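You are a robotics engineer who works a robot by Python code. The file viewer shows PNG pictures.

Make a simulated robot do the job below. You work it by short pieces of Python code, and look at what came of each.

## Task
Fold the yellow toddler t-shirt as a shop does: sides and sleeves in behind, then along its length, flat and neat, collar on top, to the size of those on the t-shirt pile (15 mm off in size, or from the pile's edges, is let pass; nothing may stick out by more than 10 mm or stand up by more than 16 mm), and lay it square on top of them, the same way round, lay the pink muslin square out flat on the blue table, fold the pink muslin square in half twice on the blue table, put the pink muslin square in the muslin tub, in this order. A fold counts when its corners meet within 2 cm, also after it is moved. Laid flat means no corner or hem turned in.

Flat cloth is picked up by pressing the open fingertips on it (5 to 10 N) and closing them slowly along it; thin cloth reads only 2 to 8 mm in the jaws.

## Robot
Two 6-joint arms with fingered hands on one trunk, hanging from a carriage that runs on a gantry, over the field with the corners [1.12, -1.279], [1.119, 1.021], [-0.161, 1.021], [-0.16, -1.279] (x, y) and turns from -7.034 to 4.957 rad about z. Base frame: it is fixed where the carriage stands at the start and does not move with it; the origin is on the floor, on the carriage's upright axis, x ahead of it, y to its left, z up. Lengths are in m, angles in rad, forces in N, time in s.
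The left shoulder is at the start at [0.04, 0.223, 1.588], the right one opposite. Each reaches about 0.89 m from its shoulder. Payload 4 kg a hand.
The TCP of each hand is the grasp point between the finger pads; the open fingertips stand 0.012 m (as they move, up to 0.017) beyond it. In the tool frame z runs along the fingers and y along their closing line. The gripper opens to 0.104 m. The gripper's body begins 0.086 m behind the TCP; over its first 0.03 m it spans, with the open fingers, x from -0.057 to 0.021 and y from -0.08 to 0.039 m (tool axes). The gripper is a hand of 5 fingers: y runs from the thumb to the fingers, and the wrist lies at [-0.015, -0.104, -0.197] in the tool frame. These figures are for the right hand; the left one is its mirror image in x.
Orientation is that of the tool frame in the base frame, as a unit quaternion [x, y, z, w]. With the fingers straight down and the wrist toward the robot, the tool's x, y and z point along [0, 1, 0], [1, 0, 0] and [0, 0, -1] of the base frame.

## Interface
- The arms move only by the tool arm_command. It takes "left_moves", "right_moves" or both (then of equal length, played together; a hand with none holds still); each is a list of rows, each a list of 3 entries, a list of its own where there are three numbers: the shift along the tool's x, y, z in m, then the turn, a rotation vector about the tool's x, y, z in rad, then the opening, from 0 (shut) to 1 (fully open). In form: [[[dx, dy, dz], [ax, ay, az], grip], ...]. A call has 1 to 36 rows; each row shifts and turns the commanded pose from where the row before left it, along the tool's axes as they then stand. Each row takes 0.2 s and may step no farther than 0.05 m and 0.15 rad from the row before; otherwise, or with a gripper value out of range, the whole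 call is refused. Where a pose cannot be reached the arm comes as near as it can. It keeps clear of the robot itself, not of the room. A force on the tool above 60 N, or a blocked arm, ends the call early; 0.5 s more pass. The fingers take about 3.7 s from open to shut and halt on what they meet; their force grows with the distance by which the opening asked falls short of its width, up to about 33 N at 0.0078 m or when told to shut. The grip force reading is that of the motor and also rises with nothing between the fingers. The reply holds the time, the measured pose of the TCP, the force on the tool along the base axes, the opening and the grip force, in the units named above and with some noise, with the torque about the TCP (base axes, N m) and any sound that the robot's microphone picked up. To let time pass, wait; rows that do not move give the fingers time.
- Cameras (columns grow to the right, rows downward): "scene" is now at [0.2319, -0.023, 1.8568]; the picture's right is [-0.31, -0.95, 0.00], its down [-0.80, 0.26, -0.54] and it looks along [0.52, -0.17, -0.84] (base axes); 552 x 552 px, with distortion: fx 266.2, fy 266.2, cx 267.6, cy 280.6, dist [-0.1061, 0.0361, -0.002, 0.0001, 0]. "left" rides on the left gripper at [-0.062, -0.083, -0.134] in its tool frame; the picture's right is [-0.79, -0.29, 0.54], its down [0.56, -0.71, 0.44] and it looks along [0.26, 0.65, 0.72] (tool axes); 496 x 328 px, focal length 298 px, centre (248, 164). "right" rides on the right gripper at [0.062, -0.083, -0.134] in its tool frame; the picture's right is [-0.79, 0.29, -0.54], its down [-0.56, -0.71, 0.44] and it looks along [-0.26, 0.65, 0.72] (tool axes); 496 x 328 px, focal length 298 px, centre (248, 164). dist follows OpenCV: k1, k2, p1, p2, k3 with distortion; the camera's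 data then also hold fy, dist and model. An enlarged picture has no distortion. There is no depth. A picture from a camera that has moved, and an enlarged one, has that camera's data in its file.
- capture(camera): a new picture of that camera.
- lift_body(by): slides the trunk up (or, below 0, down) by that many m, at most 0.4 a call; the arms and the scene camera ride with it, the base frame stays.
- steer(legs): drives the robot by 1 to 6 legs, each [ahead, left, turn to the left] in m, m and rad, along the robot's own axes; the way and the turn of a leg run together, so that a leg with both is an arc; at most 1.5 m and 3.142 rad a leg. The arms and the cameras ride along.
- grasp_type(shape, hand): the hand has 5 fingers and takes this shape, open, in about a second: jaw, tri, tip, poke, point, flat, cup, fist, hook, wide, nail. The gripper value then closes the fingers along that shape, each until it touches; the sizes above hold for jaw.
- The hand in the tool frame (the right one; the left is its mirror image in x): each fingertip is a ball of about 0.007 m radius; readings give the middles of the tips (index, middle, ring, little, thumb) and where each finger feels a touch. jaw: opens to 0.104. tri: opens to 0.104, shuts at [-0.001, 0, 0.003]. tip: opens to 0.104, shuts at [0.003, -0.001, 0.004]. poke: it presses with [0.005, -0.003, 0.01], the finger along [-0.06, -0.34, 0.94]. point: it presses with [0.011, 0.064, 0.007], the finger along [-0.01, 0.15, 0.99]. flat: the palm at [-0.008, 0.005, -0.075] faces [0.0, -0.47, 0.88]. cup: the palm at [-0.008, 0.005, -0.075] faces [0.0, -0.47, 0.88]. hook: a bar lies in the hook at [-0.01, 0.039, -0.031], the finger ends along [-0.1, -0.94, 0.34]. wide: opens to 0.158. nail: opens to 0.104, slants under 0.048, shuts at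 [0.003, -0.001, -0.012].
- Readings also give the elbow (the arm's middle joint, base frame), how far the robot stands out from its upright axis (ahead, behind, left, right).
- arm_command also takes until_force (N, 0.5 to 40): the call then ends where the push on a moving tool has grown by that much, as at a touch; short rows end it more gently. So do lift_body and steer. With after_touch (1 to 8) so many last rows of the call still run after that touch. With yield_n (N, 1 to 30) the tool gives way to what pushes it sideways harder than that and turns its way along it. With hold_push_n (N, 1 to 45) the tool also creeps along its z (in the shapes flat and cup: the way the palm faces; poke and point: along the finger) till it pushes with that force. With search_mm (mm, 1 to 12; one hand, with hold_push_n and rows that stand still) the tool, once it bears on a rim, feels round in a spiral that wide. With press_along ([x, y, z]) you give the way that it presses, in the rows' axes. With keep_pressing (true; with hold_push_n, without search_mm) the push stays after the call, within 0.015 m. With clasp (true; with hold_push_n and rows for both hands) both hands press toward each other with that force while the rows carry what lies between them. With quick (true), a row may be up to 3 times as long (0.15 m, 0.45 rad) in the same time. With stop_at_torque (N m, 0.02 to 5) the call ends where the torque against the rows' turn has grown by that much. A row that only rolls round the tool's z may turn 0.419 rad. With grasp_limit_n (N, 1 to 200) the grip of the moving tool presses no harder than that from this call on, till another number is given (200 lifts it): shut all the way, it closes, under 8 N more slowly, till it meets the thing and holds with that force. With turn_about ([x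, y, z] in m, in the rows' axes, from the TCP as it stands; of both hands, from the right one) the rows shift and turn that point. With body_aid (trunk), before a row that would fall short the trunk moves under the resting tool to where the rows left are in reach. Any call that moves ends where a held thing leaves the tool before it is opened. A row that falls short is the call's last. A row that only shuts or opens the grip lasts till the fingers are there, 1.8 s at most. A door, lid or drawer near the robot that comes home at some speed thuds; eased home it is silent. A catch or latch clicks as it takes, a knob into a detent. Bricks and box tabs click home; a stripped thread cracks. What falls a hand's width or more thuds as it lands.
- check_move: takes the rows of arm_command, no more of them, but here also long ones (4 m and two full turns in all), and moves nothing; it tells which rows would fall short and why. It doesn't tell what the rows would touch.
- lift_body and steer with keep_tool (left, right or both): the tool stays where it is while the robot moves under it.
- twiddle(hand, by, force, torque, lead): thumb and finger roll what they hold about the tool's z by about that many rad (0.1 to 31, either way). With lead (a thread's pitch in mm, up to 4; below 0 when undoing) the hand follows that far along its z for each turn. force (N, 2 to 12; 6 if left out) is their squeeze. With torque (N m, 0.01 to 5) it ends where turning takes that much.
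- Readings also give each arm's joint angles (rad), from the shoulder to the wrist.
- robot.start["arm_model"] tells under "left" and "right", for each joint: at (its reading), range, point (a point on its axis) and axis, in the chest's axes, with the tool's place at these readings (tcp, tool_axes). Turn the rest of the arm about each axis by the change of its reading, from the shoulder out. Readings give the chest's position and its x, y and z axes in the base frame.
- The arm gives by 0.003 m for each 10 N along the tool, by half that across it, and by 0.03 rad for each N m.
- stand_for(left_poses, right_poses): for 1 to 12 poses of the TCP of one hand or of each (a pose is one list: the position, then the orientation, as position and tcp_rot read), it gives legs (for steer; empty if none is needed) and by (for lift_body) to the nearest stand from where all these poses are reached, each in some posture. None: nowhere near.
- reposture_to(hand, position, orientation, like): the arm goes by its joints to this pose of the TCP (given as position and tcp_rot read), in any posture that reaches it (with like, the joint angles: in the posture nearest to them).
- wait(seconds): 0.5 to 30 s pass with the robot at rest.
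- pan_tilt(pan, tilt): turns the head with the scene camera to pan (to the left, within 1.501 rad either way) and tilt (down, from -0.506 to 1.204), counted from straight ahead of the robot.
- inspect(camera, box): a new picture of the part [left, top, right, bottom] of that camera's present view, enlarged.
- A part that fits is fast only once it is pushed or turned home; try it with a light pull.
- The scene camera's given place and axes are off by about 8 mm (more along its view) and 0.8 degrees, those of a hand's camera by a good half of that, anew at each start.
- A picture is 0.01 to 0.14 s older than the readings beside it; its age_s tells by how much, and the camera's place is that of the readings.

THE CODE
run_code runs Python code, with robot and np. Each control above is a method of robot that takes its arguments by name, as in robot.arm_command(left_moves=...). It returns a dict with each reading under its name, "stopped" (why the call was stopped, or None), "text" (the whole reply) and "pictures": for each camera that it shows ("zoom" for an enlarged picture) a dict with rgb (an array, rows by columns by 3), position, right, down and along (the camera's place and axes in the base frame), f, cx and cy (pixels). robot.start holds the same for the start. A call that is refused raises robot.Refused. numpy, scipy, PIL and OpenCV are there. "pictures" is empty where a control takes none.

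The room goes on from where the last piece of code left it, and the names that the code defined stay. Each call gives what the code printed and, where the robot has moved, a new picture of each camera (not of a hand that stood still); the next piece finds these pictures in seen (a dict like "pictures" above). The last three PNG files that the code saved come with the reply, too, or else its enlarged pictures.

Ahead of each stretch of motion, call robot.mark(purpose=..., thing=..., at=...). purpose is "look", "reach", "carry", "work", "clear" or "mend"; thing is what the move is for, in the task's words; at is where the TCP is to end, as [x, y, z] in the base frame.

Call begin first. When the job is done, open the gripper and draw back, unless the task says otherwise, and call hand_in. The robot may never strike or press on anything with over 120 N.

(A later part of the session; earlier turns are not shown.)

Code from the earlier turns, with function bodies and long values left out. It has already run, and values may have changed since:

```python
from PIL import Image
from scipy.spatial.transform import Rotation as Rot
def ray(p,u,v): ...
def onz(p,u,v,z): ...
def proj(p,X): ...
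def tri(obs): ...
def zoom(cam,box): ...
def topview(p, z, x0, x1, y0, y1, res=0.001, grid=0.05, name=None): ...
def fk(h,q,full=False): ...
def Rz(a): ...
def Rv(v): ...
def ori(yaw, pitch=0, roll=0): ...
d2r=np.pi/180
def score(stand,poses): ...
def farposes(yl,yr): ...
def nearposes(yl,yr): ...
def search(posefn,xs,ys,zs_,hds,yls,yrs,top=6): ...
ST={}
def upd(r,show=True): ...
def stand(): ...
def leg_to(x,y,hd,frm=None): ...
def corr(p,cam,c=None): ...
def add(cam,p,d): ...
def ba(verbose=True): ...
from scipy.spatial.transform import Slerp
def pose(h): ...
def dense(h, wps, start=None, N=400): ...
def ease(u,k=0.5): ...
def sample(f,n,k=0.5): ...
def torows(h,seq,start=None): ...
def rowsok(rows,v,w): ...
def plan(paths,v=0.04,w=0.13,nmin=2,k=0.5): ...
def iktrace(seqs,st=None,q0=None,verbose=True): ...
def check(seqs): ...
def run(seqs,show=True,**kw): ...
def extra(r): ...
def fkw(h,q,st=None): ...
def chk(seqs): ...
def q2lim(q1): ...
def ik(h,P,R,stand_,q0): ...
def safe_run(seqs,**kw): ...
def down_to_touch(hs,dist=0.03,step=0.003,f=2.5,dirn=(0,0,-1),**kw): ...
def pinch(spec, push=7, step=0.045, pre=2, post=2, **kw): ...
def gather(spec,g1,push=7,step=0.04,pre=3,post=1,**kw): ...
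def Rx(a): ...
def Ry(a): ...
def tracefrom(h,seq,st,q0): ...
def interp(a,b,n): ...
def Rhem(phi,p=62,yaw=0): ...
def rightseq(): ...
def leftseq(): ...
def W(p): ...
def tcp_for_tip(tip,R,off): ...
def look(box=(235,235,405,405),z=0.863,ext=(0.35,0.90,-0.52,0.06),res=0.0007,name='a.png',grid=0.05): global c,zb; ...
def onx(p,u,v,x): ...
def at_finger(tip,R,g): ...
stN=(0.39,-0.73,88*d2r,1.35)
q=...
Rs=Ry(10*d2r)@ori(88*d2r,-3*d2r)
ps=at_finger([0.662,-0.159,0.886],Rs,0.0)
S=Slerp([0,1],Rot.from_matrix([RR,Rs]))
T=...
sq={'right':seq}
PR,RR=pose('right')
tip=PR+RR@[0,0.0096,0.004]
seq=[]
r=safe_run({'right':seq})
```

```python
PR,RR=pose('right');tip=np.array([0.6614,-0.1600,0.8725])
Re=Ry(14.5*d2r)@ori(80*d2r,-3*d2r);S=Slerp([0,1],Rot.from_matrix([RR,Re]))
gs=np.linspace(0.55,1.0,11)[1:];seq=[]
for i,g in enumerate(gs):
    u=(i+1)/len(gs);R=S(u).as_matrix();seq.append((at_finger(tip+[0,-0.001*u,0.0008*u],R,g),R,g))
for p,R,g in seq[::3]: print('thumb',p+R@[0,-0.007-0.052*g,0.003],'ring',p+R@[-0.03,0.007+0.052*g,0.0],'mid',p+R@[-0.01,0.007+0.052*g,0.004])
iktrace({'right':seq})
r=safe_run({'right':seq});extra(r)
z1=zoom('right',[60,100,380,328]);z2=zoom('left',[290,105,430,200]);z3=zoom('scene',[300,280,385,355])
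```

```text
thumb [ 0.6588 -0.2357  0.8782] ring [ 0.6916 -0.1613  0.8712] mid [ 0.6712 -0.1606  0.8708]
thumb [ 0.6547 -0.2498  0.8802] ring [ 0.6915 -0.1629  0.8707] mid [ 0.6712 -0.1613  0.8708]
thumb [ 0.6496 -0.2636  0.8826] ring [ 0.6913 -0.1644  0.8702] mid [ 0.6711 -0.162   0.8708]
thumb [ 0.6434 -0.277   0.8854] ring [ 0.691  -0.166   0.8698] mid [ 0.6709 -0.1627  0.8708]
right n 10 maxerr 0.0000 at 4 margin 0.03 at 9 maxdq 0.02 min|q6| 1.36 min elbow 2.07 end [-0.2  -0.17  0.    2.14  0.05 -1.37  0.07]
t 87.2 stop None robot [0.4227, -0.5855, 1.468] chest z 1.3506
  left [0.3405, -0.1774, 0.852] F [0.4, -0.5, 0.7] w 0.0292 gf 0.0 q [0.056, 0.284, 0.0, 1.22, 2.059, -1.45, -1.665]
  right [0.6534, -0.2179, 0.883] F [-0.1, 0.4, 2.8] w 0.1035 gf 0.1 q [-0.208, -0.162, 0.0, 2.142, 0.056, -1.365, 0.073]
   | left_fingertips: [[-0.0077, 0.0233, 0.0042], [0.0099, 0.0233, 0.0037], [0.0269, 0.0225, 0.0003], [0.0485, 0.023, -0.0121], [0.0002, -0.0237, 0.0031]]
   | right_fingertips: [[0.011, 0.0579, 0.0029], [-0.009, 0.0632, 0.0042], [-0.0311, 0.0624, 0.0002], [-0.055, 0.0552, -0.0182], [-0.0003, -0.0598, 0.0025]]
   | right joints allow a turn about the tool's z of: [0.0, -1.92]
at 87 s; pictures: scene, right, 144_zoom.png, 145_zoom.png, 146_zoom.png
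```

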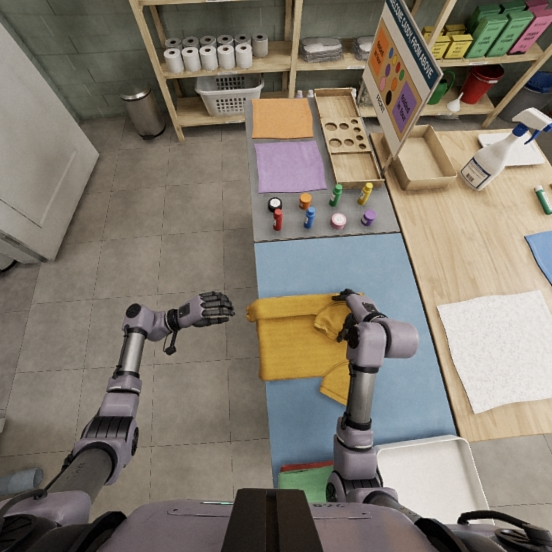

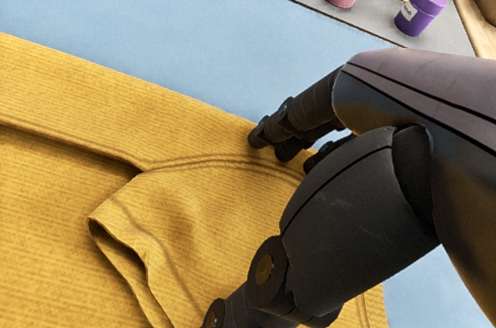

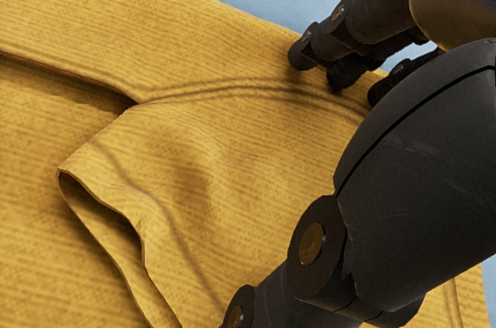

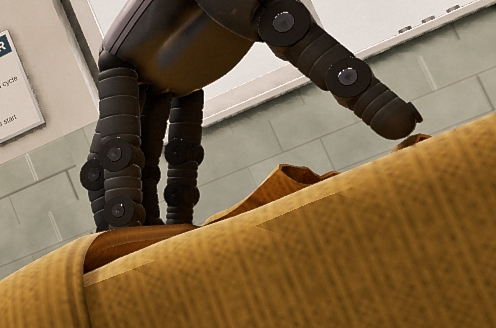

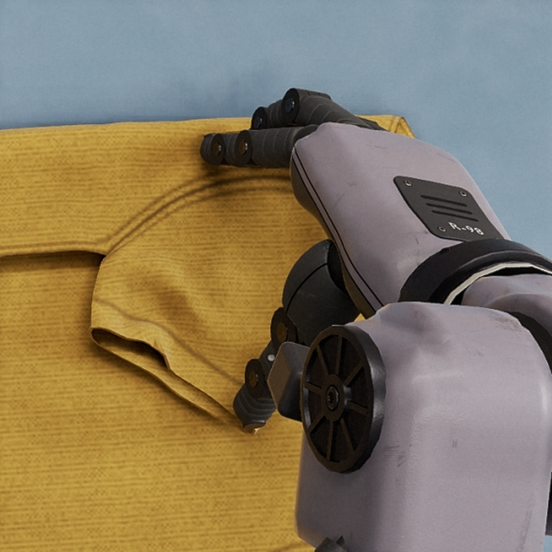

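```python
def leftseqN(yw):
    Z=Rz(yw*d2r)
    s=[(np.array([0.42,-0.35,0.835]),Z@Rhem(0,72),0),(np.array([0.455,-0.35,0.85]),Z@Rhem(0,72),0),(np.array([0.39,-0.35,0.845]),Z@Rhem(0,72),0)]
    for a in np.linspace(0,1,7)[1:]:
        s.append((np.array([0.385,-0.305-0.045*np.cos(a*3),0.86+0.045*np.sin(a*3)]),Z@Rhem(-a*165,72-6*a),0))
    s.append((np.array([0.34,-0.26,0.86]),Z@Rhem(-165,66),0))
    return s
def rightseqN(yw,ln):
    R=ori(yw*d2r)
    return [(np.array([0.642,-0.40,0.91]),R,0),(np.array([0.642,-0.39,0.872]),R,0),(np.array([0.642,-0.305,0.93]),Rx(-12*d2r)@Ry(ln*d2r)@R,0),(np.array([0.642,-0.245,0.89]),Rx(-28*d2r)@Ry(ln*d2r)@R,0),(np.array([0.642,-0.29,0.88]),R,0),(np.array([0.642,-0.23,0.88]),R,0)]
res=[]
for x in [0.30,0.34,0.38,0.42]:
  for y in [-0.60,-0.65,-0.70,-0.75]:
    for hd in [75,83,91]:
      for z in [1.27,1.31,1.35]:
        st=(x,y,hd*d2r,z)
        Q,M=tracefrom('left',leftseqN(8),st,ST['left_joint angles']);Q2,M2=tracefrom('right',rightseqN(85,5),st,ST['right_joint angles'])
        res.append((round(float(min(M.min(),M2.min())),3),round(float(M.min()),2),round(float(M2.min()),2),(x,y,hd,z)))
res.sort(reverse=True)
for r in res[:10]: print(r)
x,y,hd,z=res[0][-1]
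print(np.c_[tracefrom('left',leftseqN(8),(x,y,hd*d2r,z),ST['left_joint angles'])])
print(np.c_[tracefrom('right',rightseqN(85,5),(x,y,hd*d2r,z),ST['right_joint angles'])])
```

```text
(0.109, 0.11, 0.11, (0.34, -0.75, 83, 1.35))
(0.092, 0.09, 0.11, (0.34, -0.75, 83, 1.31))
(0.089, 0.09, 0.1, (0.38, -0.75, 91, 1.35))
(0.086, 0.09, 0.11, (0.34, -0.7, 83, 1.35))
(0.073, 0.13, 0.07, (0.3, -0.75, 75, 1.35))
(0.072, 0.07, 0.09, (0.34, -0.75, 83, 1.27))
(0.071, 0.07, 0.07, (0.38, -0.7, 91, 1.35))
(0.069, 0.1, 0.07, (0.3, -0.7, 75, 1.35))
(0.066, 0.07, 0.09, (0.38, -0.75, 91, 1.31))
(0.062, 0.12, 0.06, (0.3, -0.75, 75, 1.31))
[[ 0.1803 -0.022   0.      0.909   1.9685 -1.4921 -2.1156  0.1749]
 [ 0.1564 -0.0879  0.      0.9953  1.9092 -1.435  -2.0705  0.1089]
 [ 0.1288  0.0324  0.      1.0213  2.0081 -1.4956 -2.0474  0.229 ]
 [ 0.0018  0.0391  0.      1.3177  1.9961 -1.2711 -1.4366  0.2351]
 [-0.0339  0.0232  0.      1.4496  1.8647 -1.1098 -0.8525  0.219 ]
 [-0.021  -0.0011  0.      1.5056  1.6627 -1.038  -0.2473  0.1948]
 [ 0.0286 -0.0194  0.      1.4782  1.4856 -1.0573  0.3145  0.1767]
 [ 0.0952 -0.0239  0.      1.3854  1.391  -1.1292  0.7985  0.1726]
 [ 0.1599 -0.0191  0.      1.2575  1.3732 -1.2201  1.2171  0.1777]
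 [ 0.1571  0.0768  0.      1.2349  1.4746 -1.2466  1.1858  0.2736]]
[[-0.2387 -0.0556  0.      2.2388 -0.0145 -1.3546 -0.0679  0.1375]
 [-0.2409 -0.0524  0.      2.1131 -0.0129 -1.2268 -0.0642  0.1405]
 [ 0.1935 -0.035   0.      1.9049  0.0346 -1.6698  0.0062  0.1619]
 [ 0.5037 -0.0545  0.      1.3292 -0.0153 -1.6814  0.0184  0.2068]
 [ 0.0519 -0.0804  0.      1.846  -0.048  -1.2521 -0.0579  0.1159]
 [ 0.2187 -0.0863  0.      1.6342 -0.0615 -1.2073 -0.0418  0.1134]]
at 87 s; pictures: none, as the robot has not moved
```

```python
PR,RR=pose('right')
robot.mark(purpose='reach',thing='near sleeve and hem corner of the yellow t-shirt',at=[0.642,-0.40,0.875])
sq=plan({'right':[(PR+[0,0,0.02],RR,1.0),(PR+[0.05,-0.01,0.075],Ry(3*d2r)@ori(87*d2r),0.75)]},v=0.025)
safe_run(sq)
r=upd(robot.steer(legs=[leg_to(0.34,-0.745,83*d2r)]));extra(r)
look(box=(260,190,420,350));
```

```text
t 88.7 stop None robot [0.4227, -0.5855, 1.468] chest z 1.3506
  left [0.3404, -0.1775, 0.852] F [0.5, -0.6, 0.5] w 0.0292 gf 0.1 q [0.054, 0.284, 0.0, 1.22, 2.059, -1.45, -1.665]
  right [0.703, -0.2276, 0.9566] F [-0.2, -0.5, 0.2] w 0.0803 gf 5.6 q [-0.161, -0.072, 0.0, 2.347, 0.026, -1.56, -0.054]
t 90.5 stop None robot [0.3385, -0.741, 1.445] chest z 1.3506
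  left [0.2664, -0.3358, 0.8518] F [0.1, -0.2, 0.4] w 0.0292 gf 0.1 q [0.054, 0.283, 0.0, 1.22, 2.059, -1.45, -1.665]
  right [0.6284, -0.393, 0.9556] F [0.0, -0.3, 0.3] w 0.0789 gf 0.1 q [-0.164, -0.07, 0.0, 2.346, 0.028, -1.555, -0.054]
   | left_fingertips: [[-0.0077, 0.0233, 0.0042], [0.0099, 0.0233, 0.0037], [0.0269, 0.0225, 0.0003], [0.0485, 0.023, -0.0121], [0.0002, -0.0237, 0.0031]]
   | right_fingertips: [[0.0103, 0.0463, 0.0032], [-0.0102, 0.0467, 0.0044], [-0.0299, 0.0472, 0.0003], [-0.0528, 0.0447, -0.014], [0.0001, -0.0472, 0.0027]]
at 90 s; pictures: scene, right, left, a.png
```

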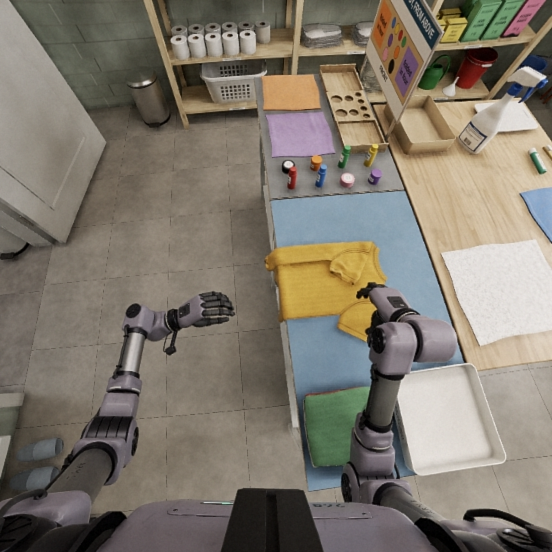

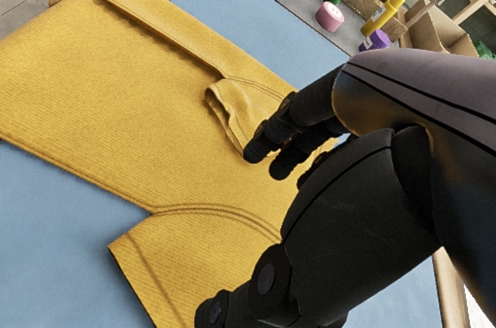

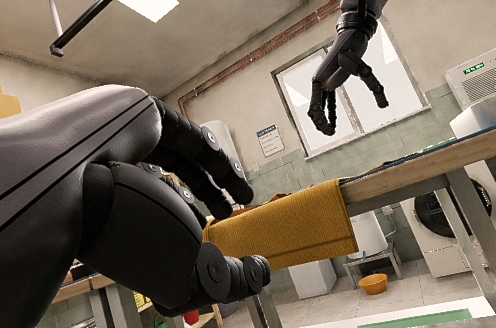

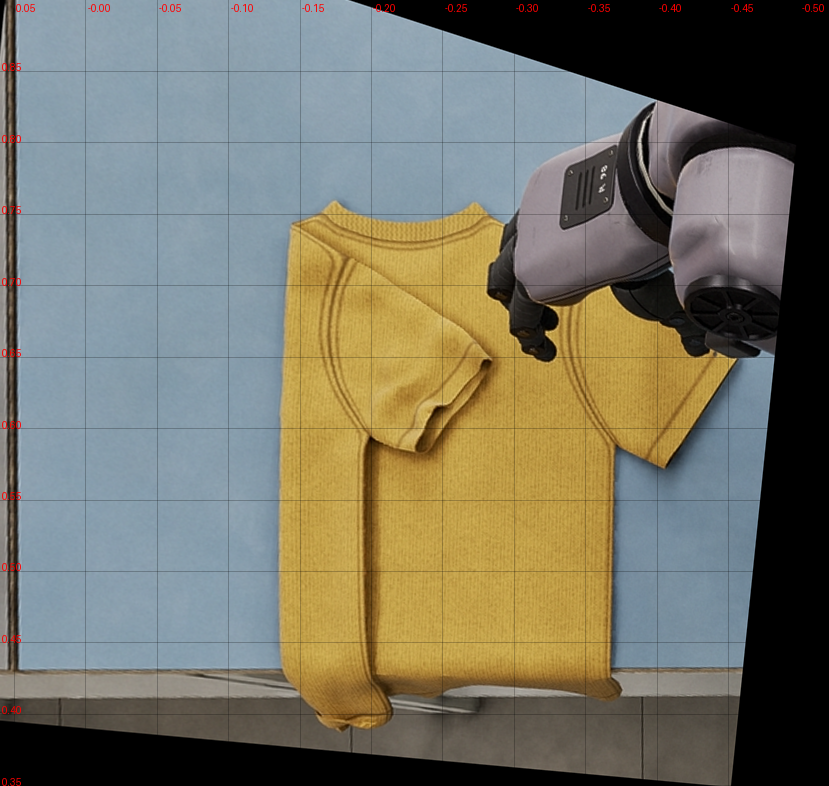

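```python
cl=corr(seen['left'],'left')
for uv in [(358,251),(338,180),(275,269)]: print(uv,onx(cl,*uv,0.420))
Rr=ori(85*d2r);pr=np.array([0.637,-0.4005,0.884])
RgN=Rz(8*d2r)@Rhem(0,72)
def at_thumb(tip,R,g): return np.array(tip)-R@np.array([0,-0.007-0.052*g,0.003])
pl=at_thumb([0.372,-0.349,0.782],RgN,0.85)
fr=dense('right',[(pr+[0,0,0.02],Rr,0.55),(pr,Rr,0.55)]);fl=dense('left',[(pl,RgN,0.85)])
sq={'right':sample(fr,11),'left':sample(fl,11)};iktrace(sq)
safe_run(sq)
r=down_to_touch(['right'],0.018,f=3);extra(r)
z1=zoom('right',[100,80,380,328])
```

```text
(358, 251) [ 0.42   -0.3594  0.7932]
(338, 180) [ 0.42   -0.3675  0.8622]
(275, 269) [ 0.42   -0.2703  0.7971]
right n 11 maxerr 0.0000 at 0 margin 0.12 at 7 maxdq 0.04 min|q6| 1.26 min elbow 2.19 end [-0.29 -0.07  0.    2.19 -0.02 -1.26 -0.08]
left n 11 maxerr 0.0000 at 7 margin 0.24 at 10 maxdq 0.05 min|q6| 1.45 min elbow 0.94 end [ 0.15  0.04  0.    0.94  2.02 -1.52 -2.11]
t 93.1 stop None robot [0.3383, -0.7414, 1.445] chest z 1.3506
  left [0.3854, -0.3469, 0.8319] F [0.4, -0.2, 0.7] w 0.0858 gf 0.0 q [0.162, 0.04, 0.0, 0.92, 2.019, -1.525, -2.112]
  right [0.6373, -0.4005, 0.8842] F [0.3, 0.0, 0.4] w 0.0568 gf 0.0 q [-0.278, -0.072, 0.0, 2.183, -0.021, -1.262, -0.073]
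t 94.7 stop stopped in row 6 (right hand): the force on the tool changed by as much as was asked; the commanded pose now lies on the row's line, as far along as the tool got robot [0.3383, -0.7415, 1.445] chest z 1.3505
  left [0.3852, -0.3476, 0.832] F [0.5, -0.1, 0.2] w 0.0906 gf 0.1 q [0.161, 0.04, 0.0, 0.923, 2.018, -1.527, -2.108]
  right [0.6375, -0.3997, 0.8737] F [-0.2, -0.3, 1.9] w 0.0568 gf 0.2 q [-0.284, -0.068, 0.0, 2.152, -0.019, -1.225, -0.072]
   | left_fingertips: [[-0.0099, 0.0509, 0.004], [0.0091, 0.052, 0.0049], [0.0299, 0.0511, 0.0013], [0.053, 0.0476, -0.015], [-0.0006, -0.0525, 0.0028]]
   | right_fingertips: [[0.0088, 0.0355, 0.004], [-0.0102, 0.0356, 0.0043], [-0.0291, 0.0352, 0.0001], [-0.0512, 0.0349, -0.0118], [0.0001, -0.0367, 0.0033]]
   | right joints allow a turn about the tool's z of: [0.175, -1.745]
   | stopped in row 6 (right hand): the force on the tool changed by as much as was asked; the commanded pose now lies on the row's line, as far along as the tool got
at 95 s; pictures: scene, right, left, 156_zoom.png
```

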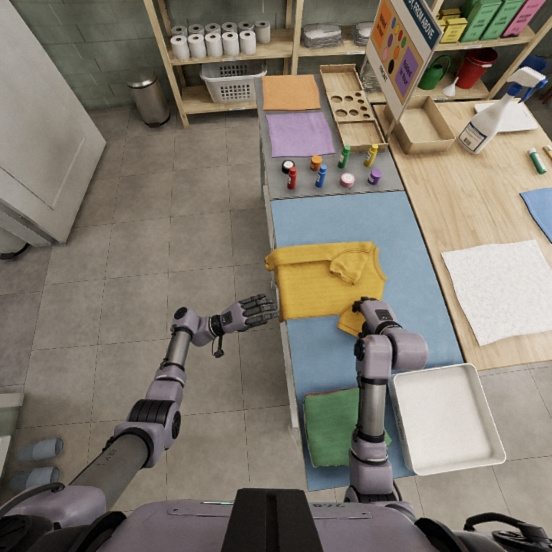

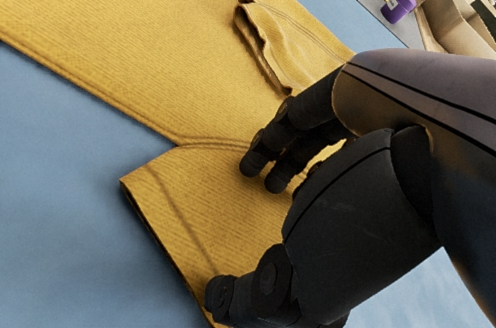

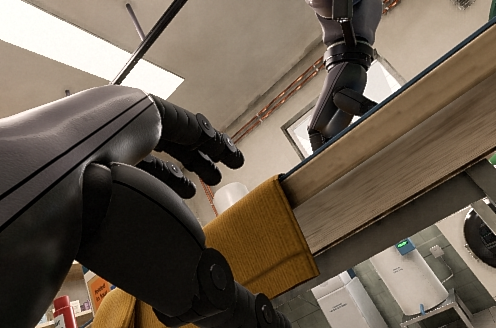

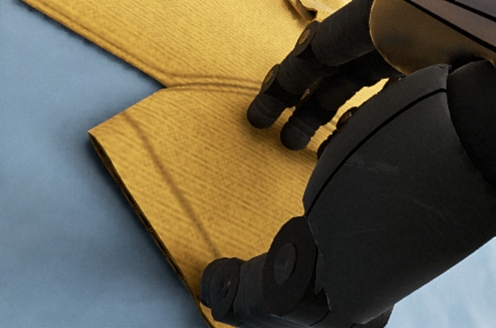

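```python
robot.mark(purpose='work',thing='near sleeve of the yellow t-shirt',at=[0.639,-0.381,0.872])
PR,RR=pose('right')
r=gather({'right':0.019*RR[:,1]*[1,1,0]},0.15);extra(r)
z1=zoom('right',[130,100,380,328])
```

```text
t 98.0 stop None robot [0.3382, -0.7415, 1.445] chest z 1.3507
  left [0.3853, -0.3475, 0.8321] F [0.3, -0.6, 0.3] w 0.0906 gf 0.0 q [0.161, 0.04, 0.0, 0.922, 2.018, -1.527, -2.108]
  right [0.6391, -0.3803, 0.8715] F [-0.8, -0.8, 8.2] w 0.0159 gf 9.6 q [-0.23, -0.066, 0.0, 2.1, -0.023, -1.22, -0.068]
   | left_fingertips: [[-0.0099, 0.0509, 0.004], [0.0091, 0.052, 0.0049], [0.0299, 0.0511, 0.0013], [0.053, 0.0476, -0.015], [-0.0006, -0.0525, 0.0028]]
   | right_fingertips: [[0.007, 0.0124, 0.0038], [-0.0099, 0.013, 0.0027], [-0.0266, 0.0125, 0.0002], [-0.0465, 0.0128, -0.0121], [0.0006, -0.0025, -0.0005]]
   | right joints allow a turn about the tool's z of: [0.175, -1.745]
at 98 s; pictures: scene, right, 159_zoom.png
```

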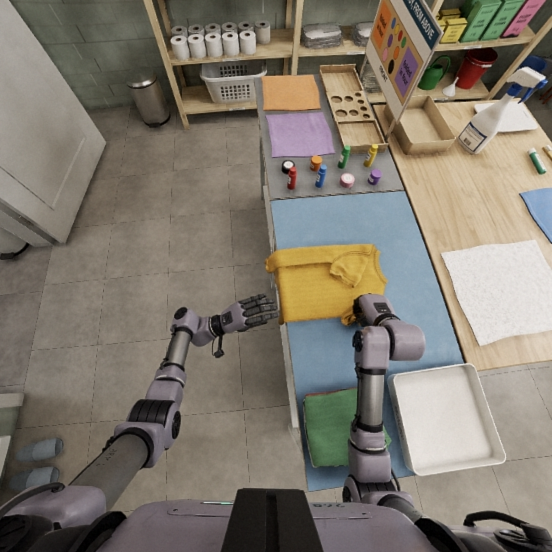

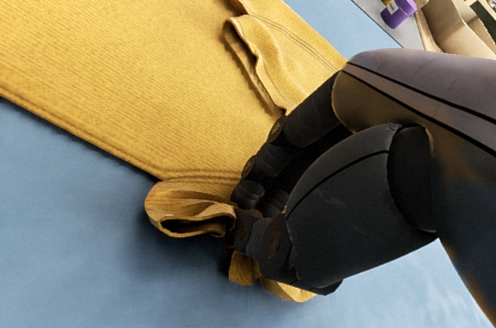

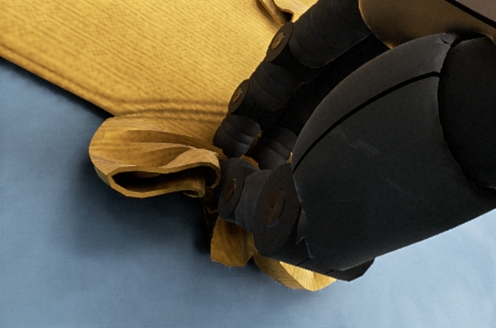

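```python
z0=zoom('right',[195,165,305,275])
P,R=pose('right')
r=run({'right':[(P,R,g) for g in (0.11,0.07,0.03,0.0,0.0)]},grasp_limit_n=15);extra(r)
z1=zoom('right',[195,165,305,275])
```

```text
t 99.2 stop None robot [0.3383, -0.7414, 1.445] chest z 1.3506
  left [0.3854, -0.3472, 0.8322] F [0.1, -0.5, 0.4] w 0.0906 gf 0.0 q [0.161, 0.04, 0.0, 0.922, 2.018, -1.527, -2.108]
  right [0.6392, -0.3799, 0.8721] F [-1.0, -0.2, 9.1] w 0.0106 gf 15.0 q [-0.23, -0.066, 0.0, 2.101, -0.023, -1.22, -0.068]
   | left_mean force: [0.27, -0.44, 0.4]
   | left_fingertips: [[-0.0099, 0.0509, 0.004], [0.0091, 0.052, 0.0049], [0.0299, 0.0511, 0.0013], [0.053, 0.0476, -0.015], [-0.0006, -0.0525, 0.0028]]
   | right_mean force: [-0.85, -0.44, 8.97]
   | right_fingertips: [[0.006, 0.0116, 0.0031], [-0.0105, 0.0111, 0.0034], [-0.0269, 0.007, 0.0007], [-0.0447, 0.0089, -0.0114], [0.0007, -0.0033, 0.0004]]
   | right joints allow a turn about the tool's z of: [0.175, -1.745]
at 99 s; pictures: scene, right, 161_zoom.png, 163_zoom.png
```

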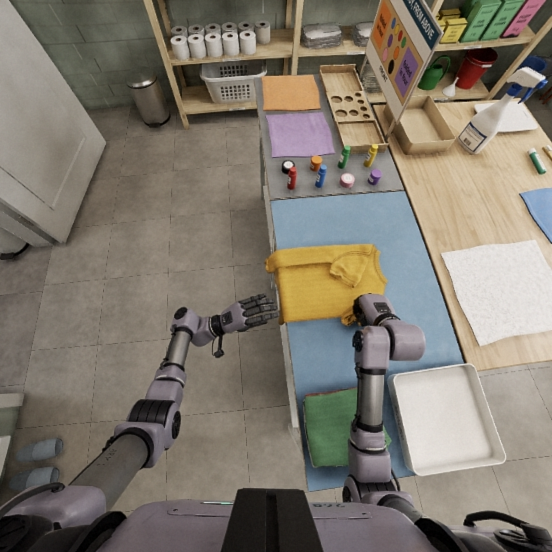

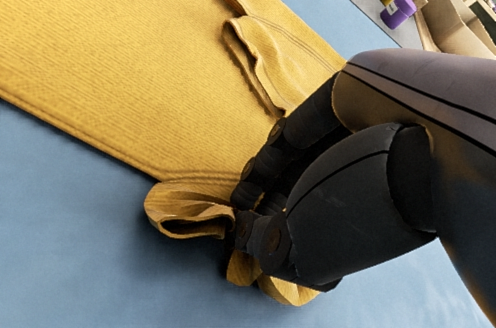

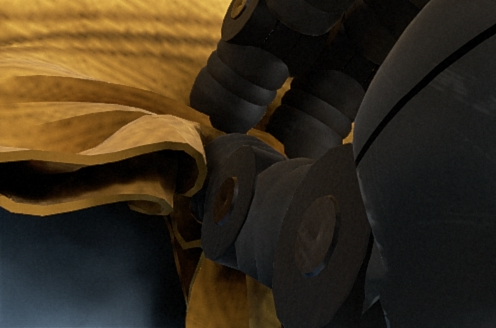

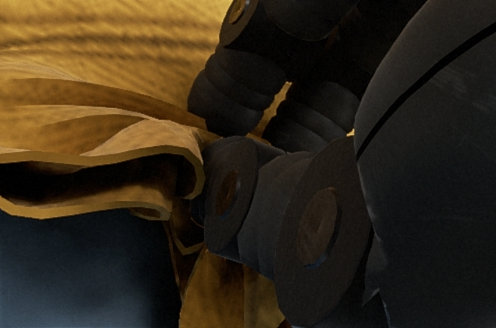

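```python
P,R=pose('right')
sq={'right':[(P+np.array(d),R,0) for d in ([0,0,0.002],[0,0,0.004],[0,0.001,0.007],[0,0.002,0.011],[0,0.004,0.016],[0,0.006,0.021])]}
r=safe_run(sq);extra(r)
z1=zoom('right',[130,100,380,328]);z2=zoom('left',[270,60,400,190])
```

```text
t 100.9 stop None robot [0.3383, -0.7415, 1.445] chest z 1.3506
  left [0.3851, -0.3478, 0.8321] F [0.5, -0.2, 0.4] w 0.0906 gf 0.0 q [0.161, 0.04, 0.0, 0.923, 2.018, -1.527, -2.108]
  right [0.6387, -0.3749, 0.8893] F [0.0, 0.0, 0.1] w 0.0076 gf 15.7 q [-0.201, -0.075, 0.0, 2.133, -0.028, -1.283, -0.072]
   | left_fingertips: [[-0.0099, 0.0509, 0.004], [0.0091, 0.052, 0.0049], [0.0299, 0.0511, 0.0013], [0.053, 0.0476, -0.015], [-0.0006, -0.0525, 0.0028]]
   | right_fingertips: [[0.0059, 0.0107, 0.0037], [-0.0095, 0.0099, 0.003], [-0.0257, 0.0067, 0.0004], [-0.045, 0.0079, -0.0125], [0.0007, -0.0033, 0.0004]]
   | right joints allow a turn about the tool's z of: [0.175, -1.745]
at 101 s; pictures: scene, right, 167_zoom.png, 168_zoom.png
```

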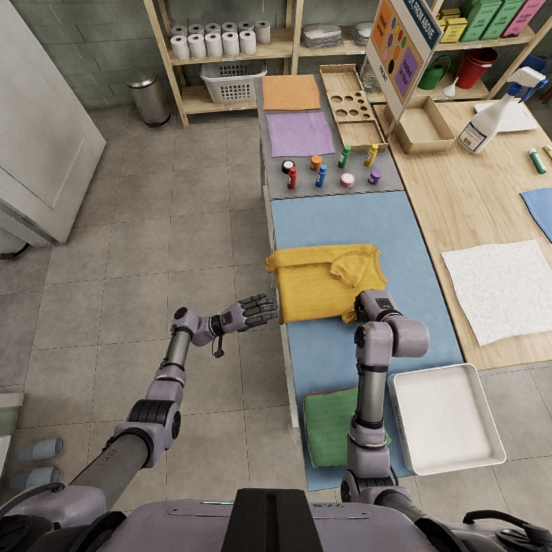

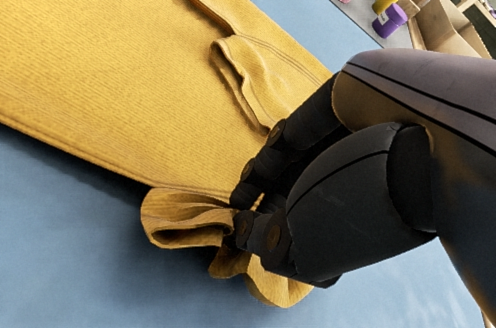

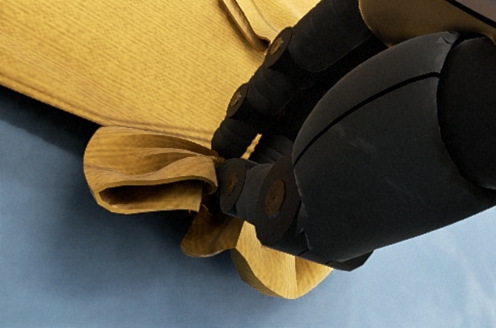

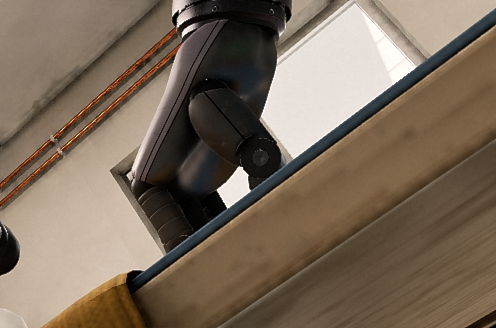

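```python
L=robot.capture(camera='left')['pictures']['left'];Image.fromarray(L['rgb']).resize((992,656),Image.LANCZOS).save('b.png')
look(box=(250,210,400,360),ext=(0.35,0.82,-0.48,-0.08),res=0.0005,grid=0.02)
Image.fromarray(zoom('scene',[255,285,305,335])['rgb']).save('c.png');zc=zoom('scene',[255,285,305,335])
```

```text
at 101 s; pictures: b.png, a.png, c.png
```

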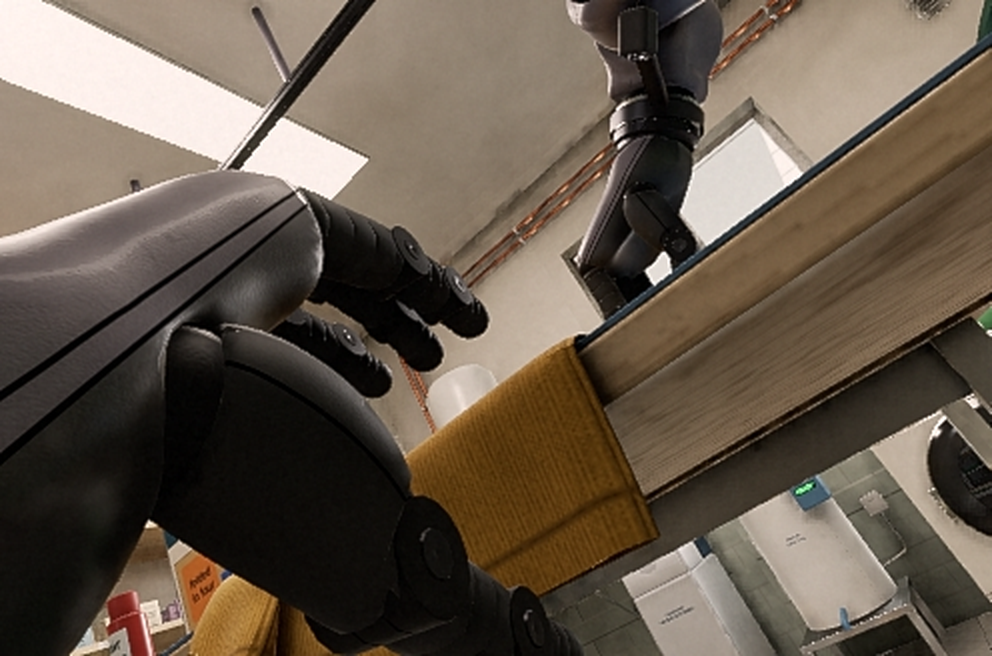

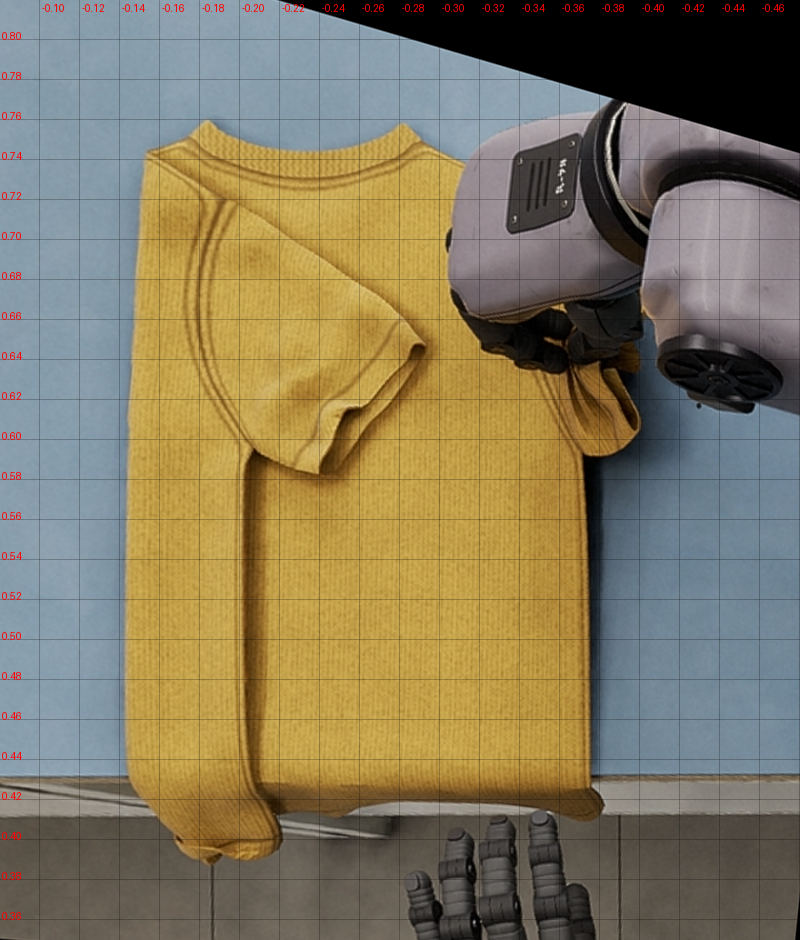

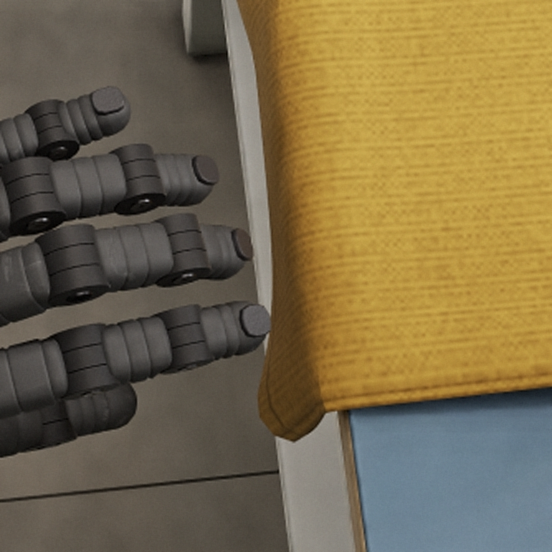

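```python
cl=corr(L,'left')
print(tri([(cl,329,270),(corr(zc,'scene'),294,441)]))
for uv in [(329,270),(270,297),(286,170)]: print(uv,onx(cl,*uv,0.418))
RgN=pose('left')[1]
yc=-0.352
T=[(0.388,0.780,.85),(0.406,0.779,.85),(0.424,0.780,.85),(0.436,0.787,.85),(0.439,0.798,.83),(0.433,0.806,.78),(0.424,0.810,.73),(0.414,0.814,.68),(0.405,0.819,.63),(0.398,0.825,.58),(0.393,0.831,.53),(0.390,0.836,.48),(0.388,0.840,.43),(0.387,0.843,.38),(0.386,0.845,.33),(0.386,0.846,.28),(0.386,0.847,.23),(0.386,0.847,.18),(0.386,0.847,.13),(0.386,0.847,.08)]
seq=[(at_thumb([x,yc,z],RgN,g),RgN,g) for x,z,g in T]
pe=at_thumb([0.386,yc,0.847],RgN,0.04);seq+=[(pe,RgN,0.03),(pe,RgN,0.0),(pe,RgN,0.0)]
for p,R,g in seq[::2]: print('fingers',(p+R@[0,0.007+0.052*g,0.004]).round(3),'palm',(p+R@[0,0,-0.07]).round(3))
iktrace({'left':seq});print(chk({'left':seq}))
```

```text
(array([ 0.4227, -0.3669,  0.7925]), [np.float64(0.0016280154194244867), np.float64(0.0016280154194244704)])
(329, 270) [ 0.418  -0.3669  0.7928]
(270, 297) [ 0.418  -0.3237  0.7954]
(286, 170) [ 0.418  -0.376   0.8565]
fingers [ 0.42  -0.347  0.877] palm [ 0.335 -0.36   0.851]
fingers [ 0.456 -0.347  0.877] palm [ 0.371 -0.36   0.851]
fingers [ 0.471 -0.347  0.893] palm [ 0.386 -0.36   0.868]
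fingers [ 0.452 -0.348  0.895] palm [ 0.369 -0.36   0.875]
fingers [ 0.43  -0.348  0.894] palm [ 0.348 -0.36   0.879]
fingers [ 0.415 -0.349  0.896] palm [ 0.335 -0.36   0.886]
fingers [ 0.407 -0.349  0.896] palm [ 0.328 -0.361  0.89 ]
fingers [ 0.402 -0.35   0.891] palm [ 0.325 -0.361  0.891]
fingers [ 0.399 -0.35   0.883] palm [ 0.323 -0.361  0.888]
fingers [ 0.395 -0.351  0.873] palm [ 0.321 -0.361  0.883]
fingers [ 0.392 -0.351  0.863] palm [ 0.32  -0.361  0.878]
fingers [ 0.392 -0.351  0.862] palm [ 0.32  -0.361  0.878]
left n 23 maxerr 0.0000 at 6 margin 0.11 at 4 maxdq 0.08 min|q6| 1.43 min elbow 0.88 end [ 0.06  0.04  0.    1.15  2.01 -1.47 -1.99]
['every row is in reach']
at 101 s; pictures: scene
```

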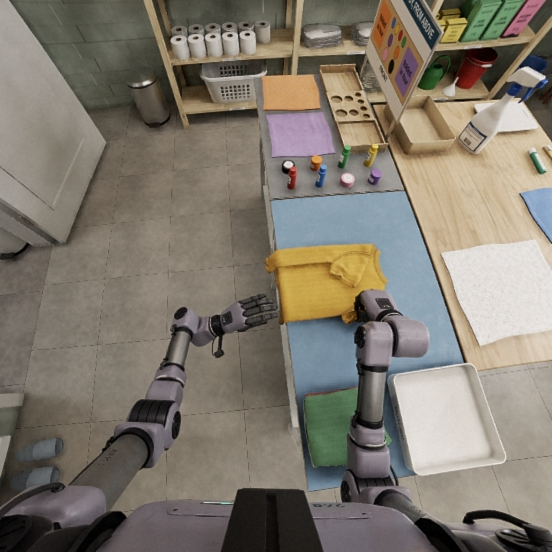

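```python
robot.mark(purpose='reach',thing='near hem corner of the yellow t-shirt',at=[float(v) for v in pe])
T[:5]=[(0.388,0.780,.89),(0.406,0.779,.9),(0.423,0.780,.9),(0.434,0.787,.88),(0.437,0.798,.83)]
seq=[(at_thumb([x,yc,z],RgN,g),RgN,g) for x,z,g in T]+[(pe,RgN,0.03),(pe,RgN,0.0),(pe,RgN,0.0)]
r=safe_run({'left':seq},grasp_limit_n=15);extra(r)
look(box=(250,210,400,360),ext=(0.35,0.82,-0.48,-0.08),res=0.0005,grid=0.02);
```

```text
t 106.2 stop None robot [0.3383, -0.7415, 1.445] chest z 1.3506
  left [0.3858, -0.352, 0.8565] F [1.0, 0.1, 0.5] w 0.0039 gf 16.0 q [0.072, 0.04, 0.0, 1.136, 2.012, -1.471, -1.997]
  right [0.6388, -0.3747, 0.8892] F [-0.1, -0.1, 0.1] w 0.0074 gf 15.1 q [-0.201, -0.073, 0.0, 2.133, -0.028, -1.281, -0.072]
   | left_mean force: [0.92, -0.03, 0.56]
   | left_fingertips: [[-0.006, 0.007, 0.0041], [0.0102, 0.0069, 0.003], [0.0265, 0.0037, 0.0002], [0.0438, 0.0059, -0.0124], [-0.0002, -0.0054, 0.0009]]
   | right_mean force: [-0.03, -0.11, 0.07]
   | right_fingertips: [[0.0059, 0.0107, 0.0037], [-0.0095, 0.0099, 0.003], [-0.0256, 0.0054, -0.0006], [-0.045, 0.0068, -0.0126], [0.0007, -0.0033, 0.0004]]
   | left joints allow a turn about the tool's z of: [1.396, -1.396]
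at 106 s; pictures: scene, left, a.png
```

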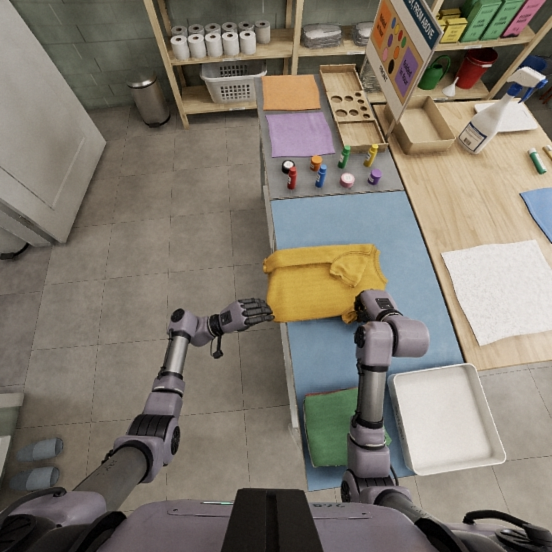

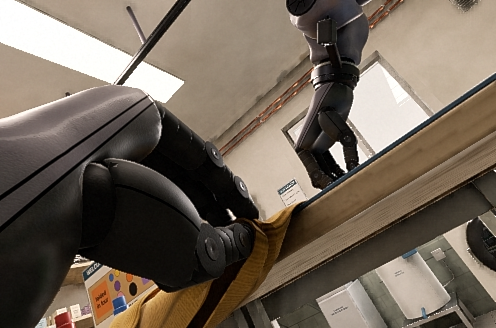

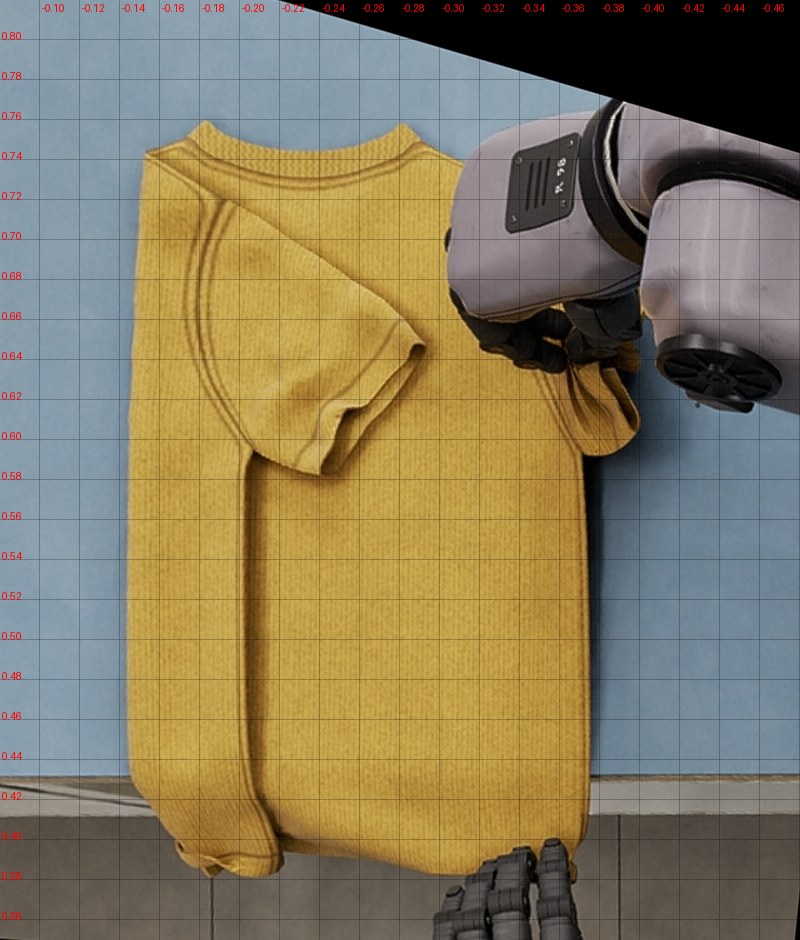

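```python
PL,RL=pose('left');PR,RR=pose('right')
robot.mark(purpose='work',thing='near side and sleeve of the yellow t-shirt, folded in',at=[0.384,-0.268,0.870])
n=25;sl=[];sr=[]
for i in range(1,n+1):
    u=ease(i/n,0.4)
    th=np.interp(u,[0,1],[-7,168])*d2r
    sl.append((np.array([np.interp(u,[0,0.2,1],[PL[0],0.383,0.383]),-0.3095-0.0425*np.cos(th),0.862+0.043*np.sin(th)]),Rz(8*d2r)@Rhem(-165*u,72-6*u),0))
    tr=np.interp(u,[0,0.1,1],[24,27,151])*d2r;rr=np.interp(u,[0,0.5,1],[0.0665,0.069,0.075])
    sr.append((np.array([PR[0],-0.314-rr*np.cos(tr),0.862+rr*np.sin(tr)-0.003*u]),Rx(-28*u*d2r)@Ry(4*d2r*u)@RR,0))
sq={'left':sl,'right':sr};print(sl[-1][0],sr[-1][0])
print([rowsok(torows(h,s),0.05,0.15) for h,s in sq.items()]);iktrace(sq)
r=safe_run(sq);extra(r)
look(box=(250,210,400,360),ext=(0.35,0.82,-0.48,-0.08),res=0.0005,grid=0.02);
```

```text
[ 0.383  -0.2679  0.8709] [ 0.6388 -0.2484  0.8954]
[True, True]
left n 25 maxerr 0.0000 at 8 margin 0.17 at 18 maxdq 0.18 min|q6| 1.03 min elbow 1.14 end [ 0.1  -0.02  0.    1.35  1.36 -1.22  1.25]
right n 25 maxerr 0.0000 at 9 margin 0.12 at 12 maxdq 0.05 min|q6| 1.28 min elbow 1.40 end [ 0.47 -0.07  0.    1.4  -0.04 -1.71  0.  ]
t 111.7 stop None robot [0.3383, -0.7415, 1.445] chest z 1.3506
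  left [0.3836, -0.268, 0.8704] F [0.8, -0.1, 0.4] w 0.0037 gf 14.8 q [0.115, -0.021, 0.0, 1.328, 1.361, -1.227, 1.243]
  right [0.6387, -0.2486, 0.8955] F [-0.2, -0.2, -0.1] w 0.0069 gf 15.3 q [0.476, -0.068, 0.0, 1.386, -0.042, -1.707, 0.003]
   | left_fingertips: [[-0.006, 0.007, 0.0041], [0.0102, 0.0069, 0.003], [0.0268, 0.0026, -0.0001], [0.044, 0.0036, -0.0117], [0.0016, -0.0046, 0.001]]
   | right_fingertips: [[0.0059, 0.0107, 0.0037], [-0.0095, 0.0099, 0.003], [-0.0256, 0.0054, -0.0006], [-0.045, 0.0068, -0.0126], [0.0002, -0.0034, 0.0007]]
   | left joints allow a turn about the tool's z of: [1.396, -0.873]
   | right joints allow a turn about the tool's z of: [1.745, -1.396]
at 112 s; pictures: scene, right, left, a.png
```

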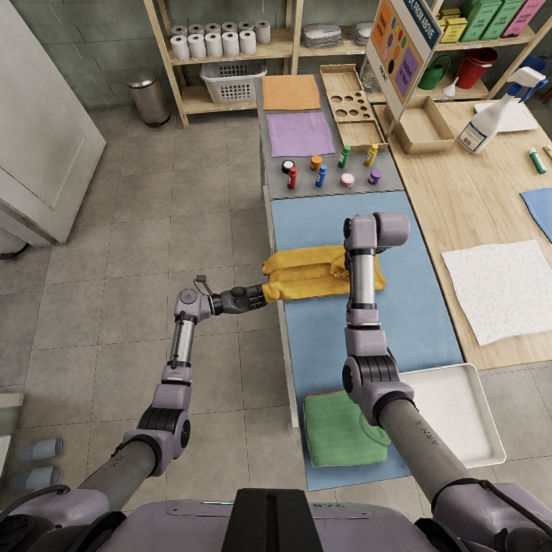

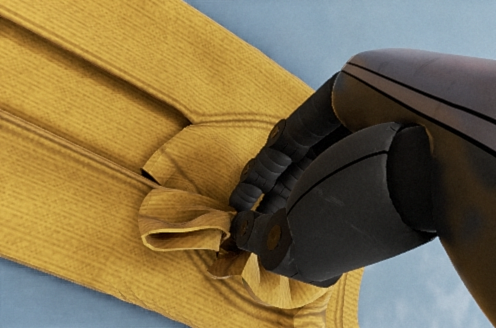

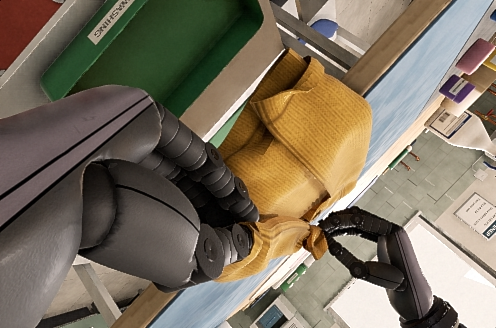

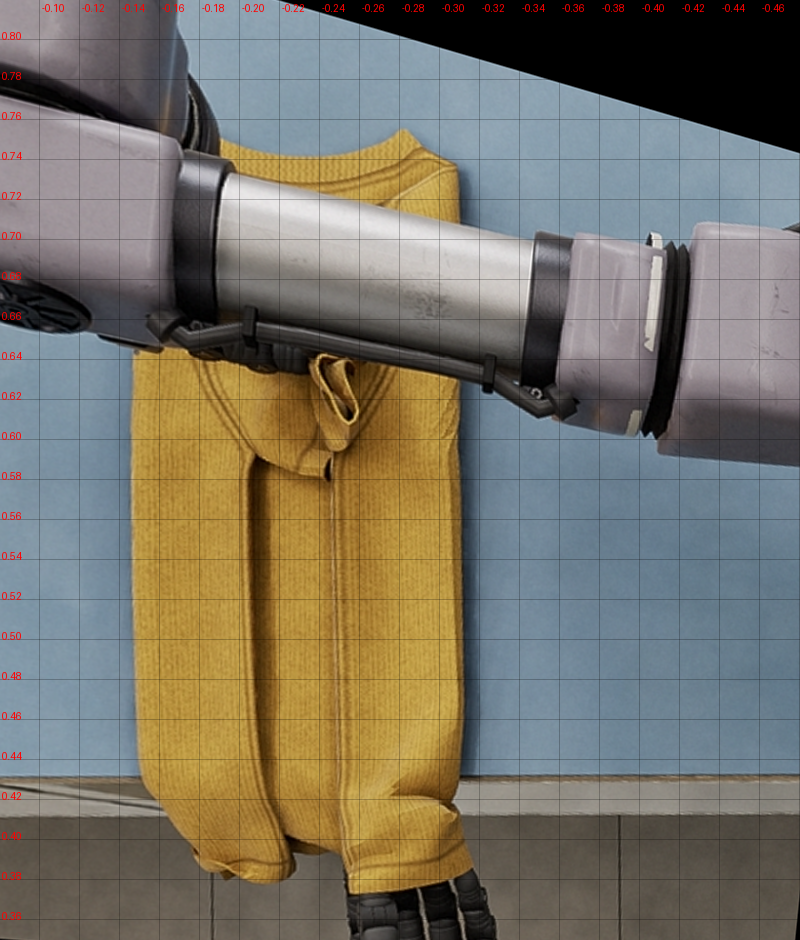

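```python
PL,RL=pose('left');PR,RR=pose('right')
robot.mark(purpose='clear',thing='near side of the yellow t-shirt',at=[0.645,-0.25,0.915])
thR=PR+RR@[0,-0.004,0.001]
Rr2=Ry(2*d2r)@ori(90*d2r,-2*d2r)
S=Slerp([0,1],Rot.from_matrix([RR,Rr2]))
n=10;sr=[];sl=[]
for i in range(1,n+1):
    u=i/n;g=0.10+0.22*min(1,u*2);R=S(min(1,u*1.3)).as_matrix()
    sr.append((at_thumb(thR+np.array([0.004,-0.008,0.0])*u+np.array([0,0,0.024])*max(0,(u-0.4)/0.6),R,g),R,g))
    gl=0.08+0.12*min(1,u*3)
    sl.append((PL+np.array([-0.06,0,-0.02])*max(0,(u-0.3)/0.7)+[0,0,-0.003*min(1,u*3)],RL,gl))
sq={'left':sl,'right':sr};iktrace(sq)
r=safe_run(sq);extra(r)
look(box=(250,210,400,360),ext=(0.35,0.82,-0.48,-0.08),res=0.0005,grid=0.02);
```

```text
left n 10 maxerr 0.0000 at 2 margin 0.17 at 0 maxdq 0.02 min|q6| 1.22 min elbow 1.23 end [ 0.12  0.11  0.    1.23  1.52 -1.25  1.14]
right n 10 maxerr 0.0000 at 5 margin 0.16 at 5 maxdq 0.06 min|q6| 1.39 min elbow 1.39 end [ 0.24 -0.04  0.    1.78  0.06 -1.41 -0.11]
t 114.2 stop None robot [0.3383, -0.7415, 1.445] chest z 1.3506
  left [0.3229, -0.268, 0.8475] F [0.9, -0.4, 0.5] w 0.0202 gf 0.0 q [0.136, 0.11, 0.0, 1.213, 1.52, -1.255, 1.136]
  right [0.6418, -0.2368, 0.9217] F [0.0, 0.1, -0.1] w 0.0329 gf 0.1 q [0.248, -0.045, 0.0, 1.761, 0.056, -1.412, -0.103]
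   | left_fingertips: [[-0.0075, 0.017, 0.0043], [0.0097, 0.0161, 0.0039], [0.0272, 0.0181, 0.0003], [0.0475, 0.018, -0.0123], [-0.0001, -0.0182, 0.0027]]
   | right_fingertips: [[0.0087, 0.0239, 0.0039], [-0.01, 0.0232, 0.0045], [-0.0276, 0.0243, 0.0003], [-0.0478, 0.024, -0.0124], [-0.0005, -0.024, 0.0024]]
   | left joints allow a turn about the tool's z of: [1.222, -0.873]
   | right joints allow a turn about the tool's z of: [0.349, -1.745]
at 114 s; pictures: scene, right, left, a.png
```

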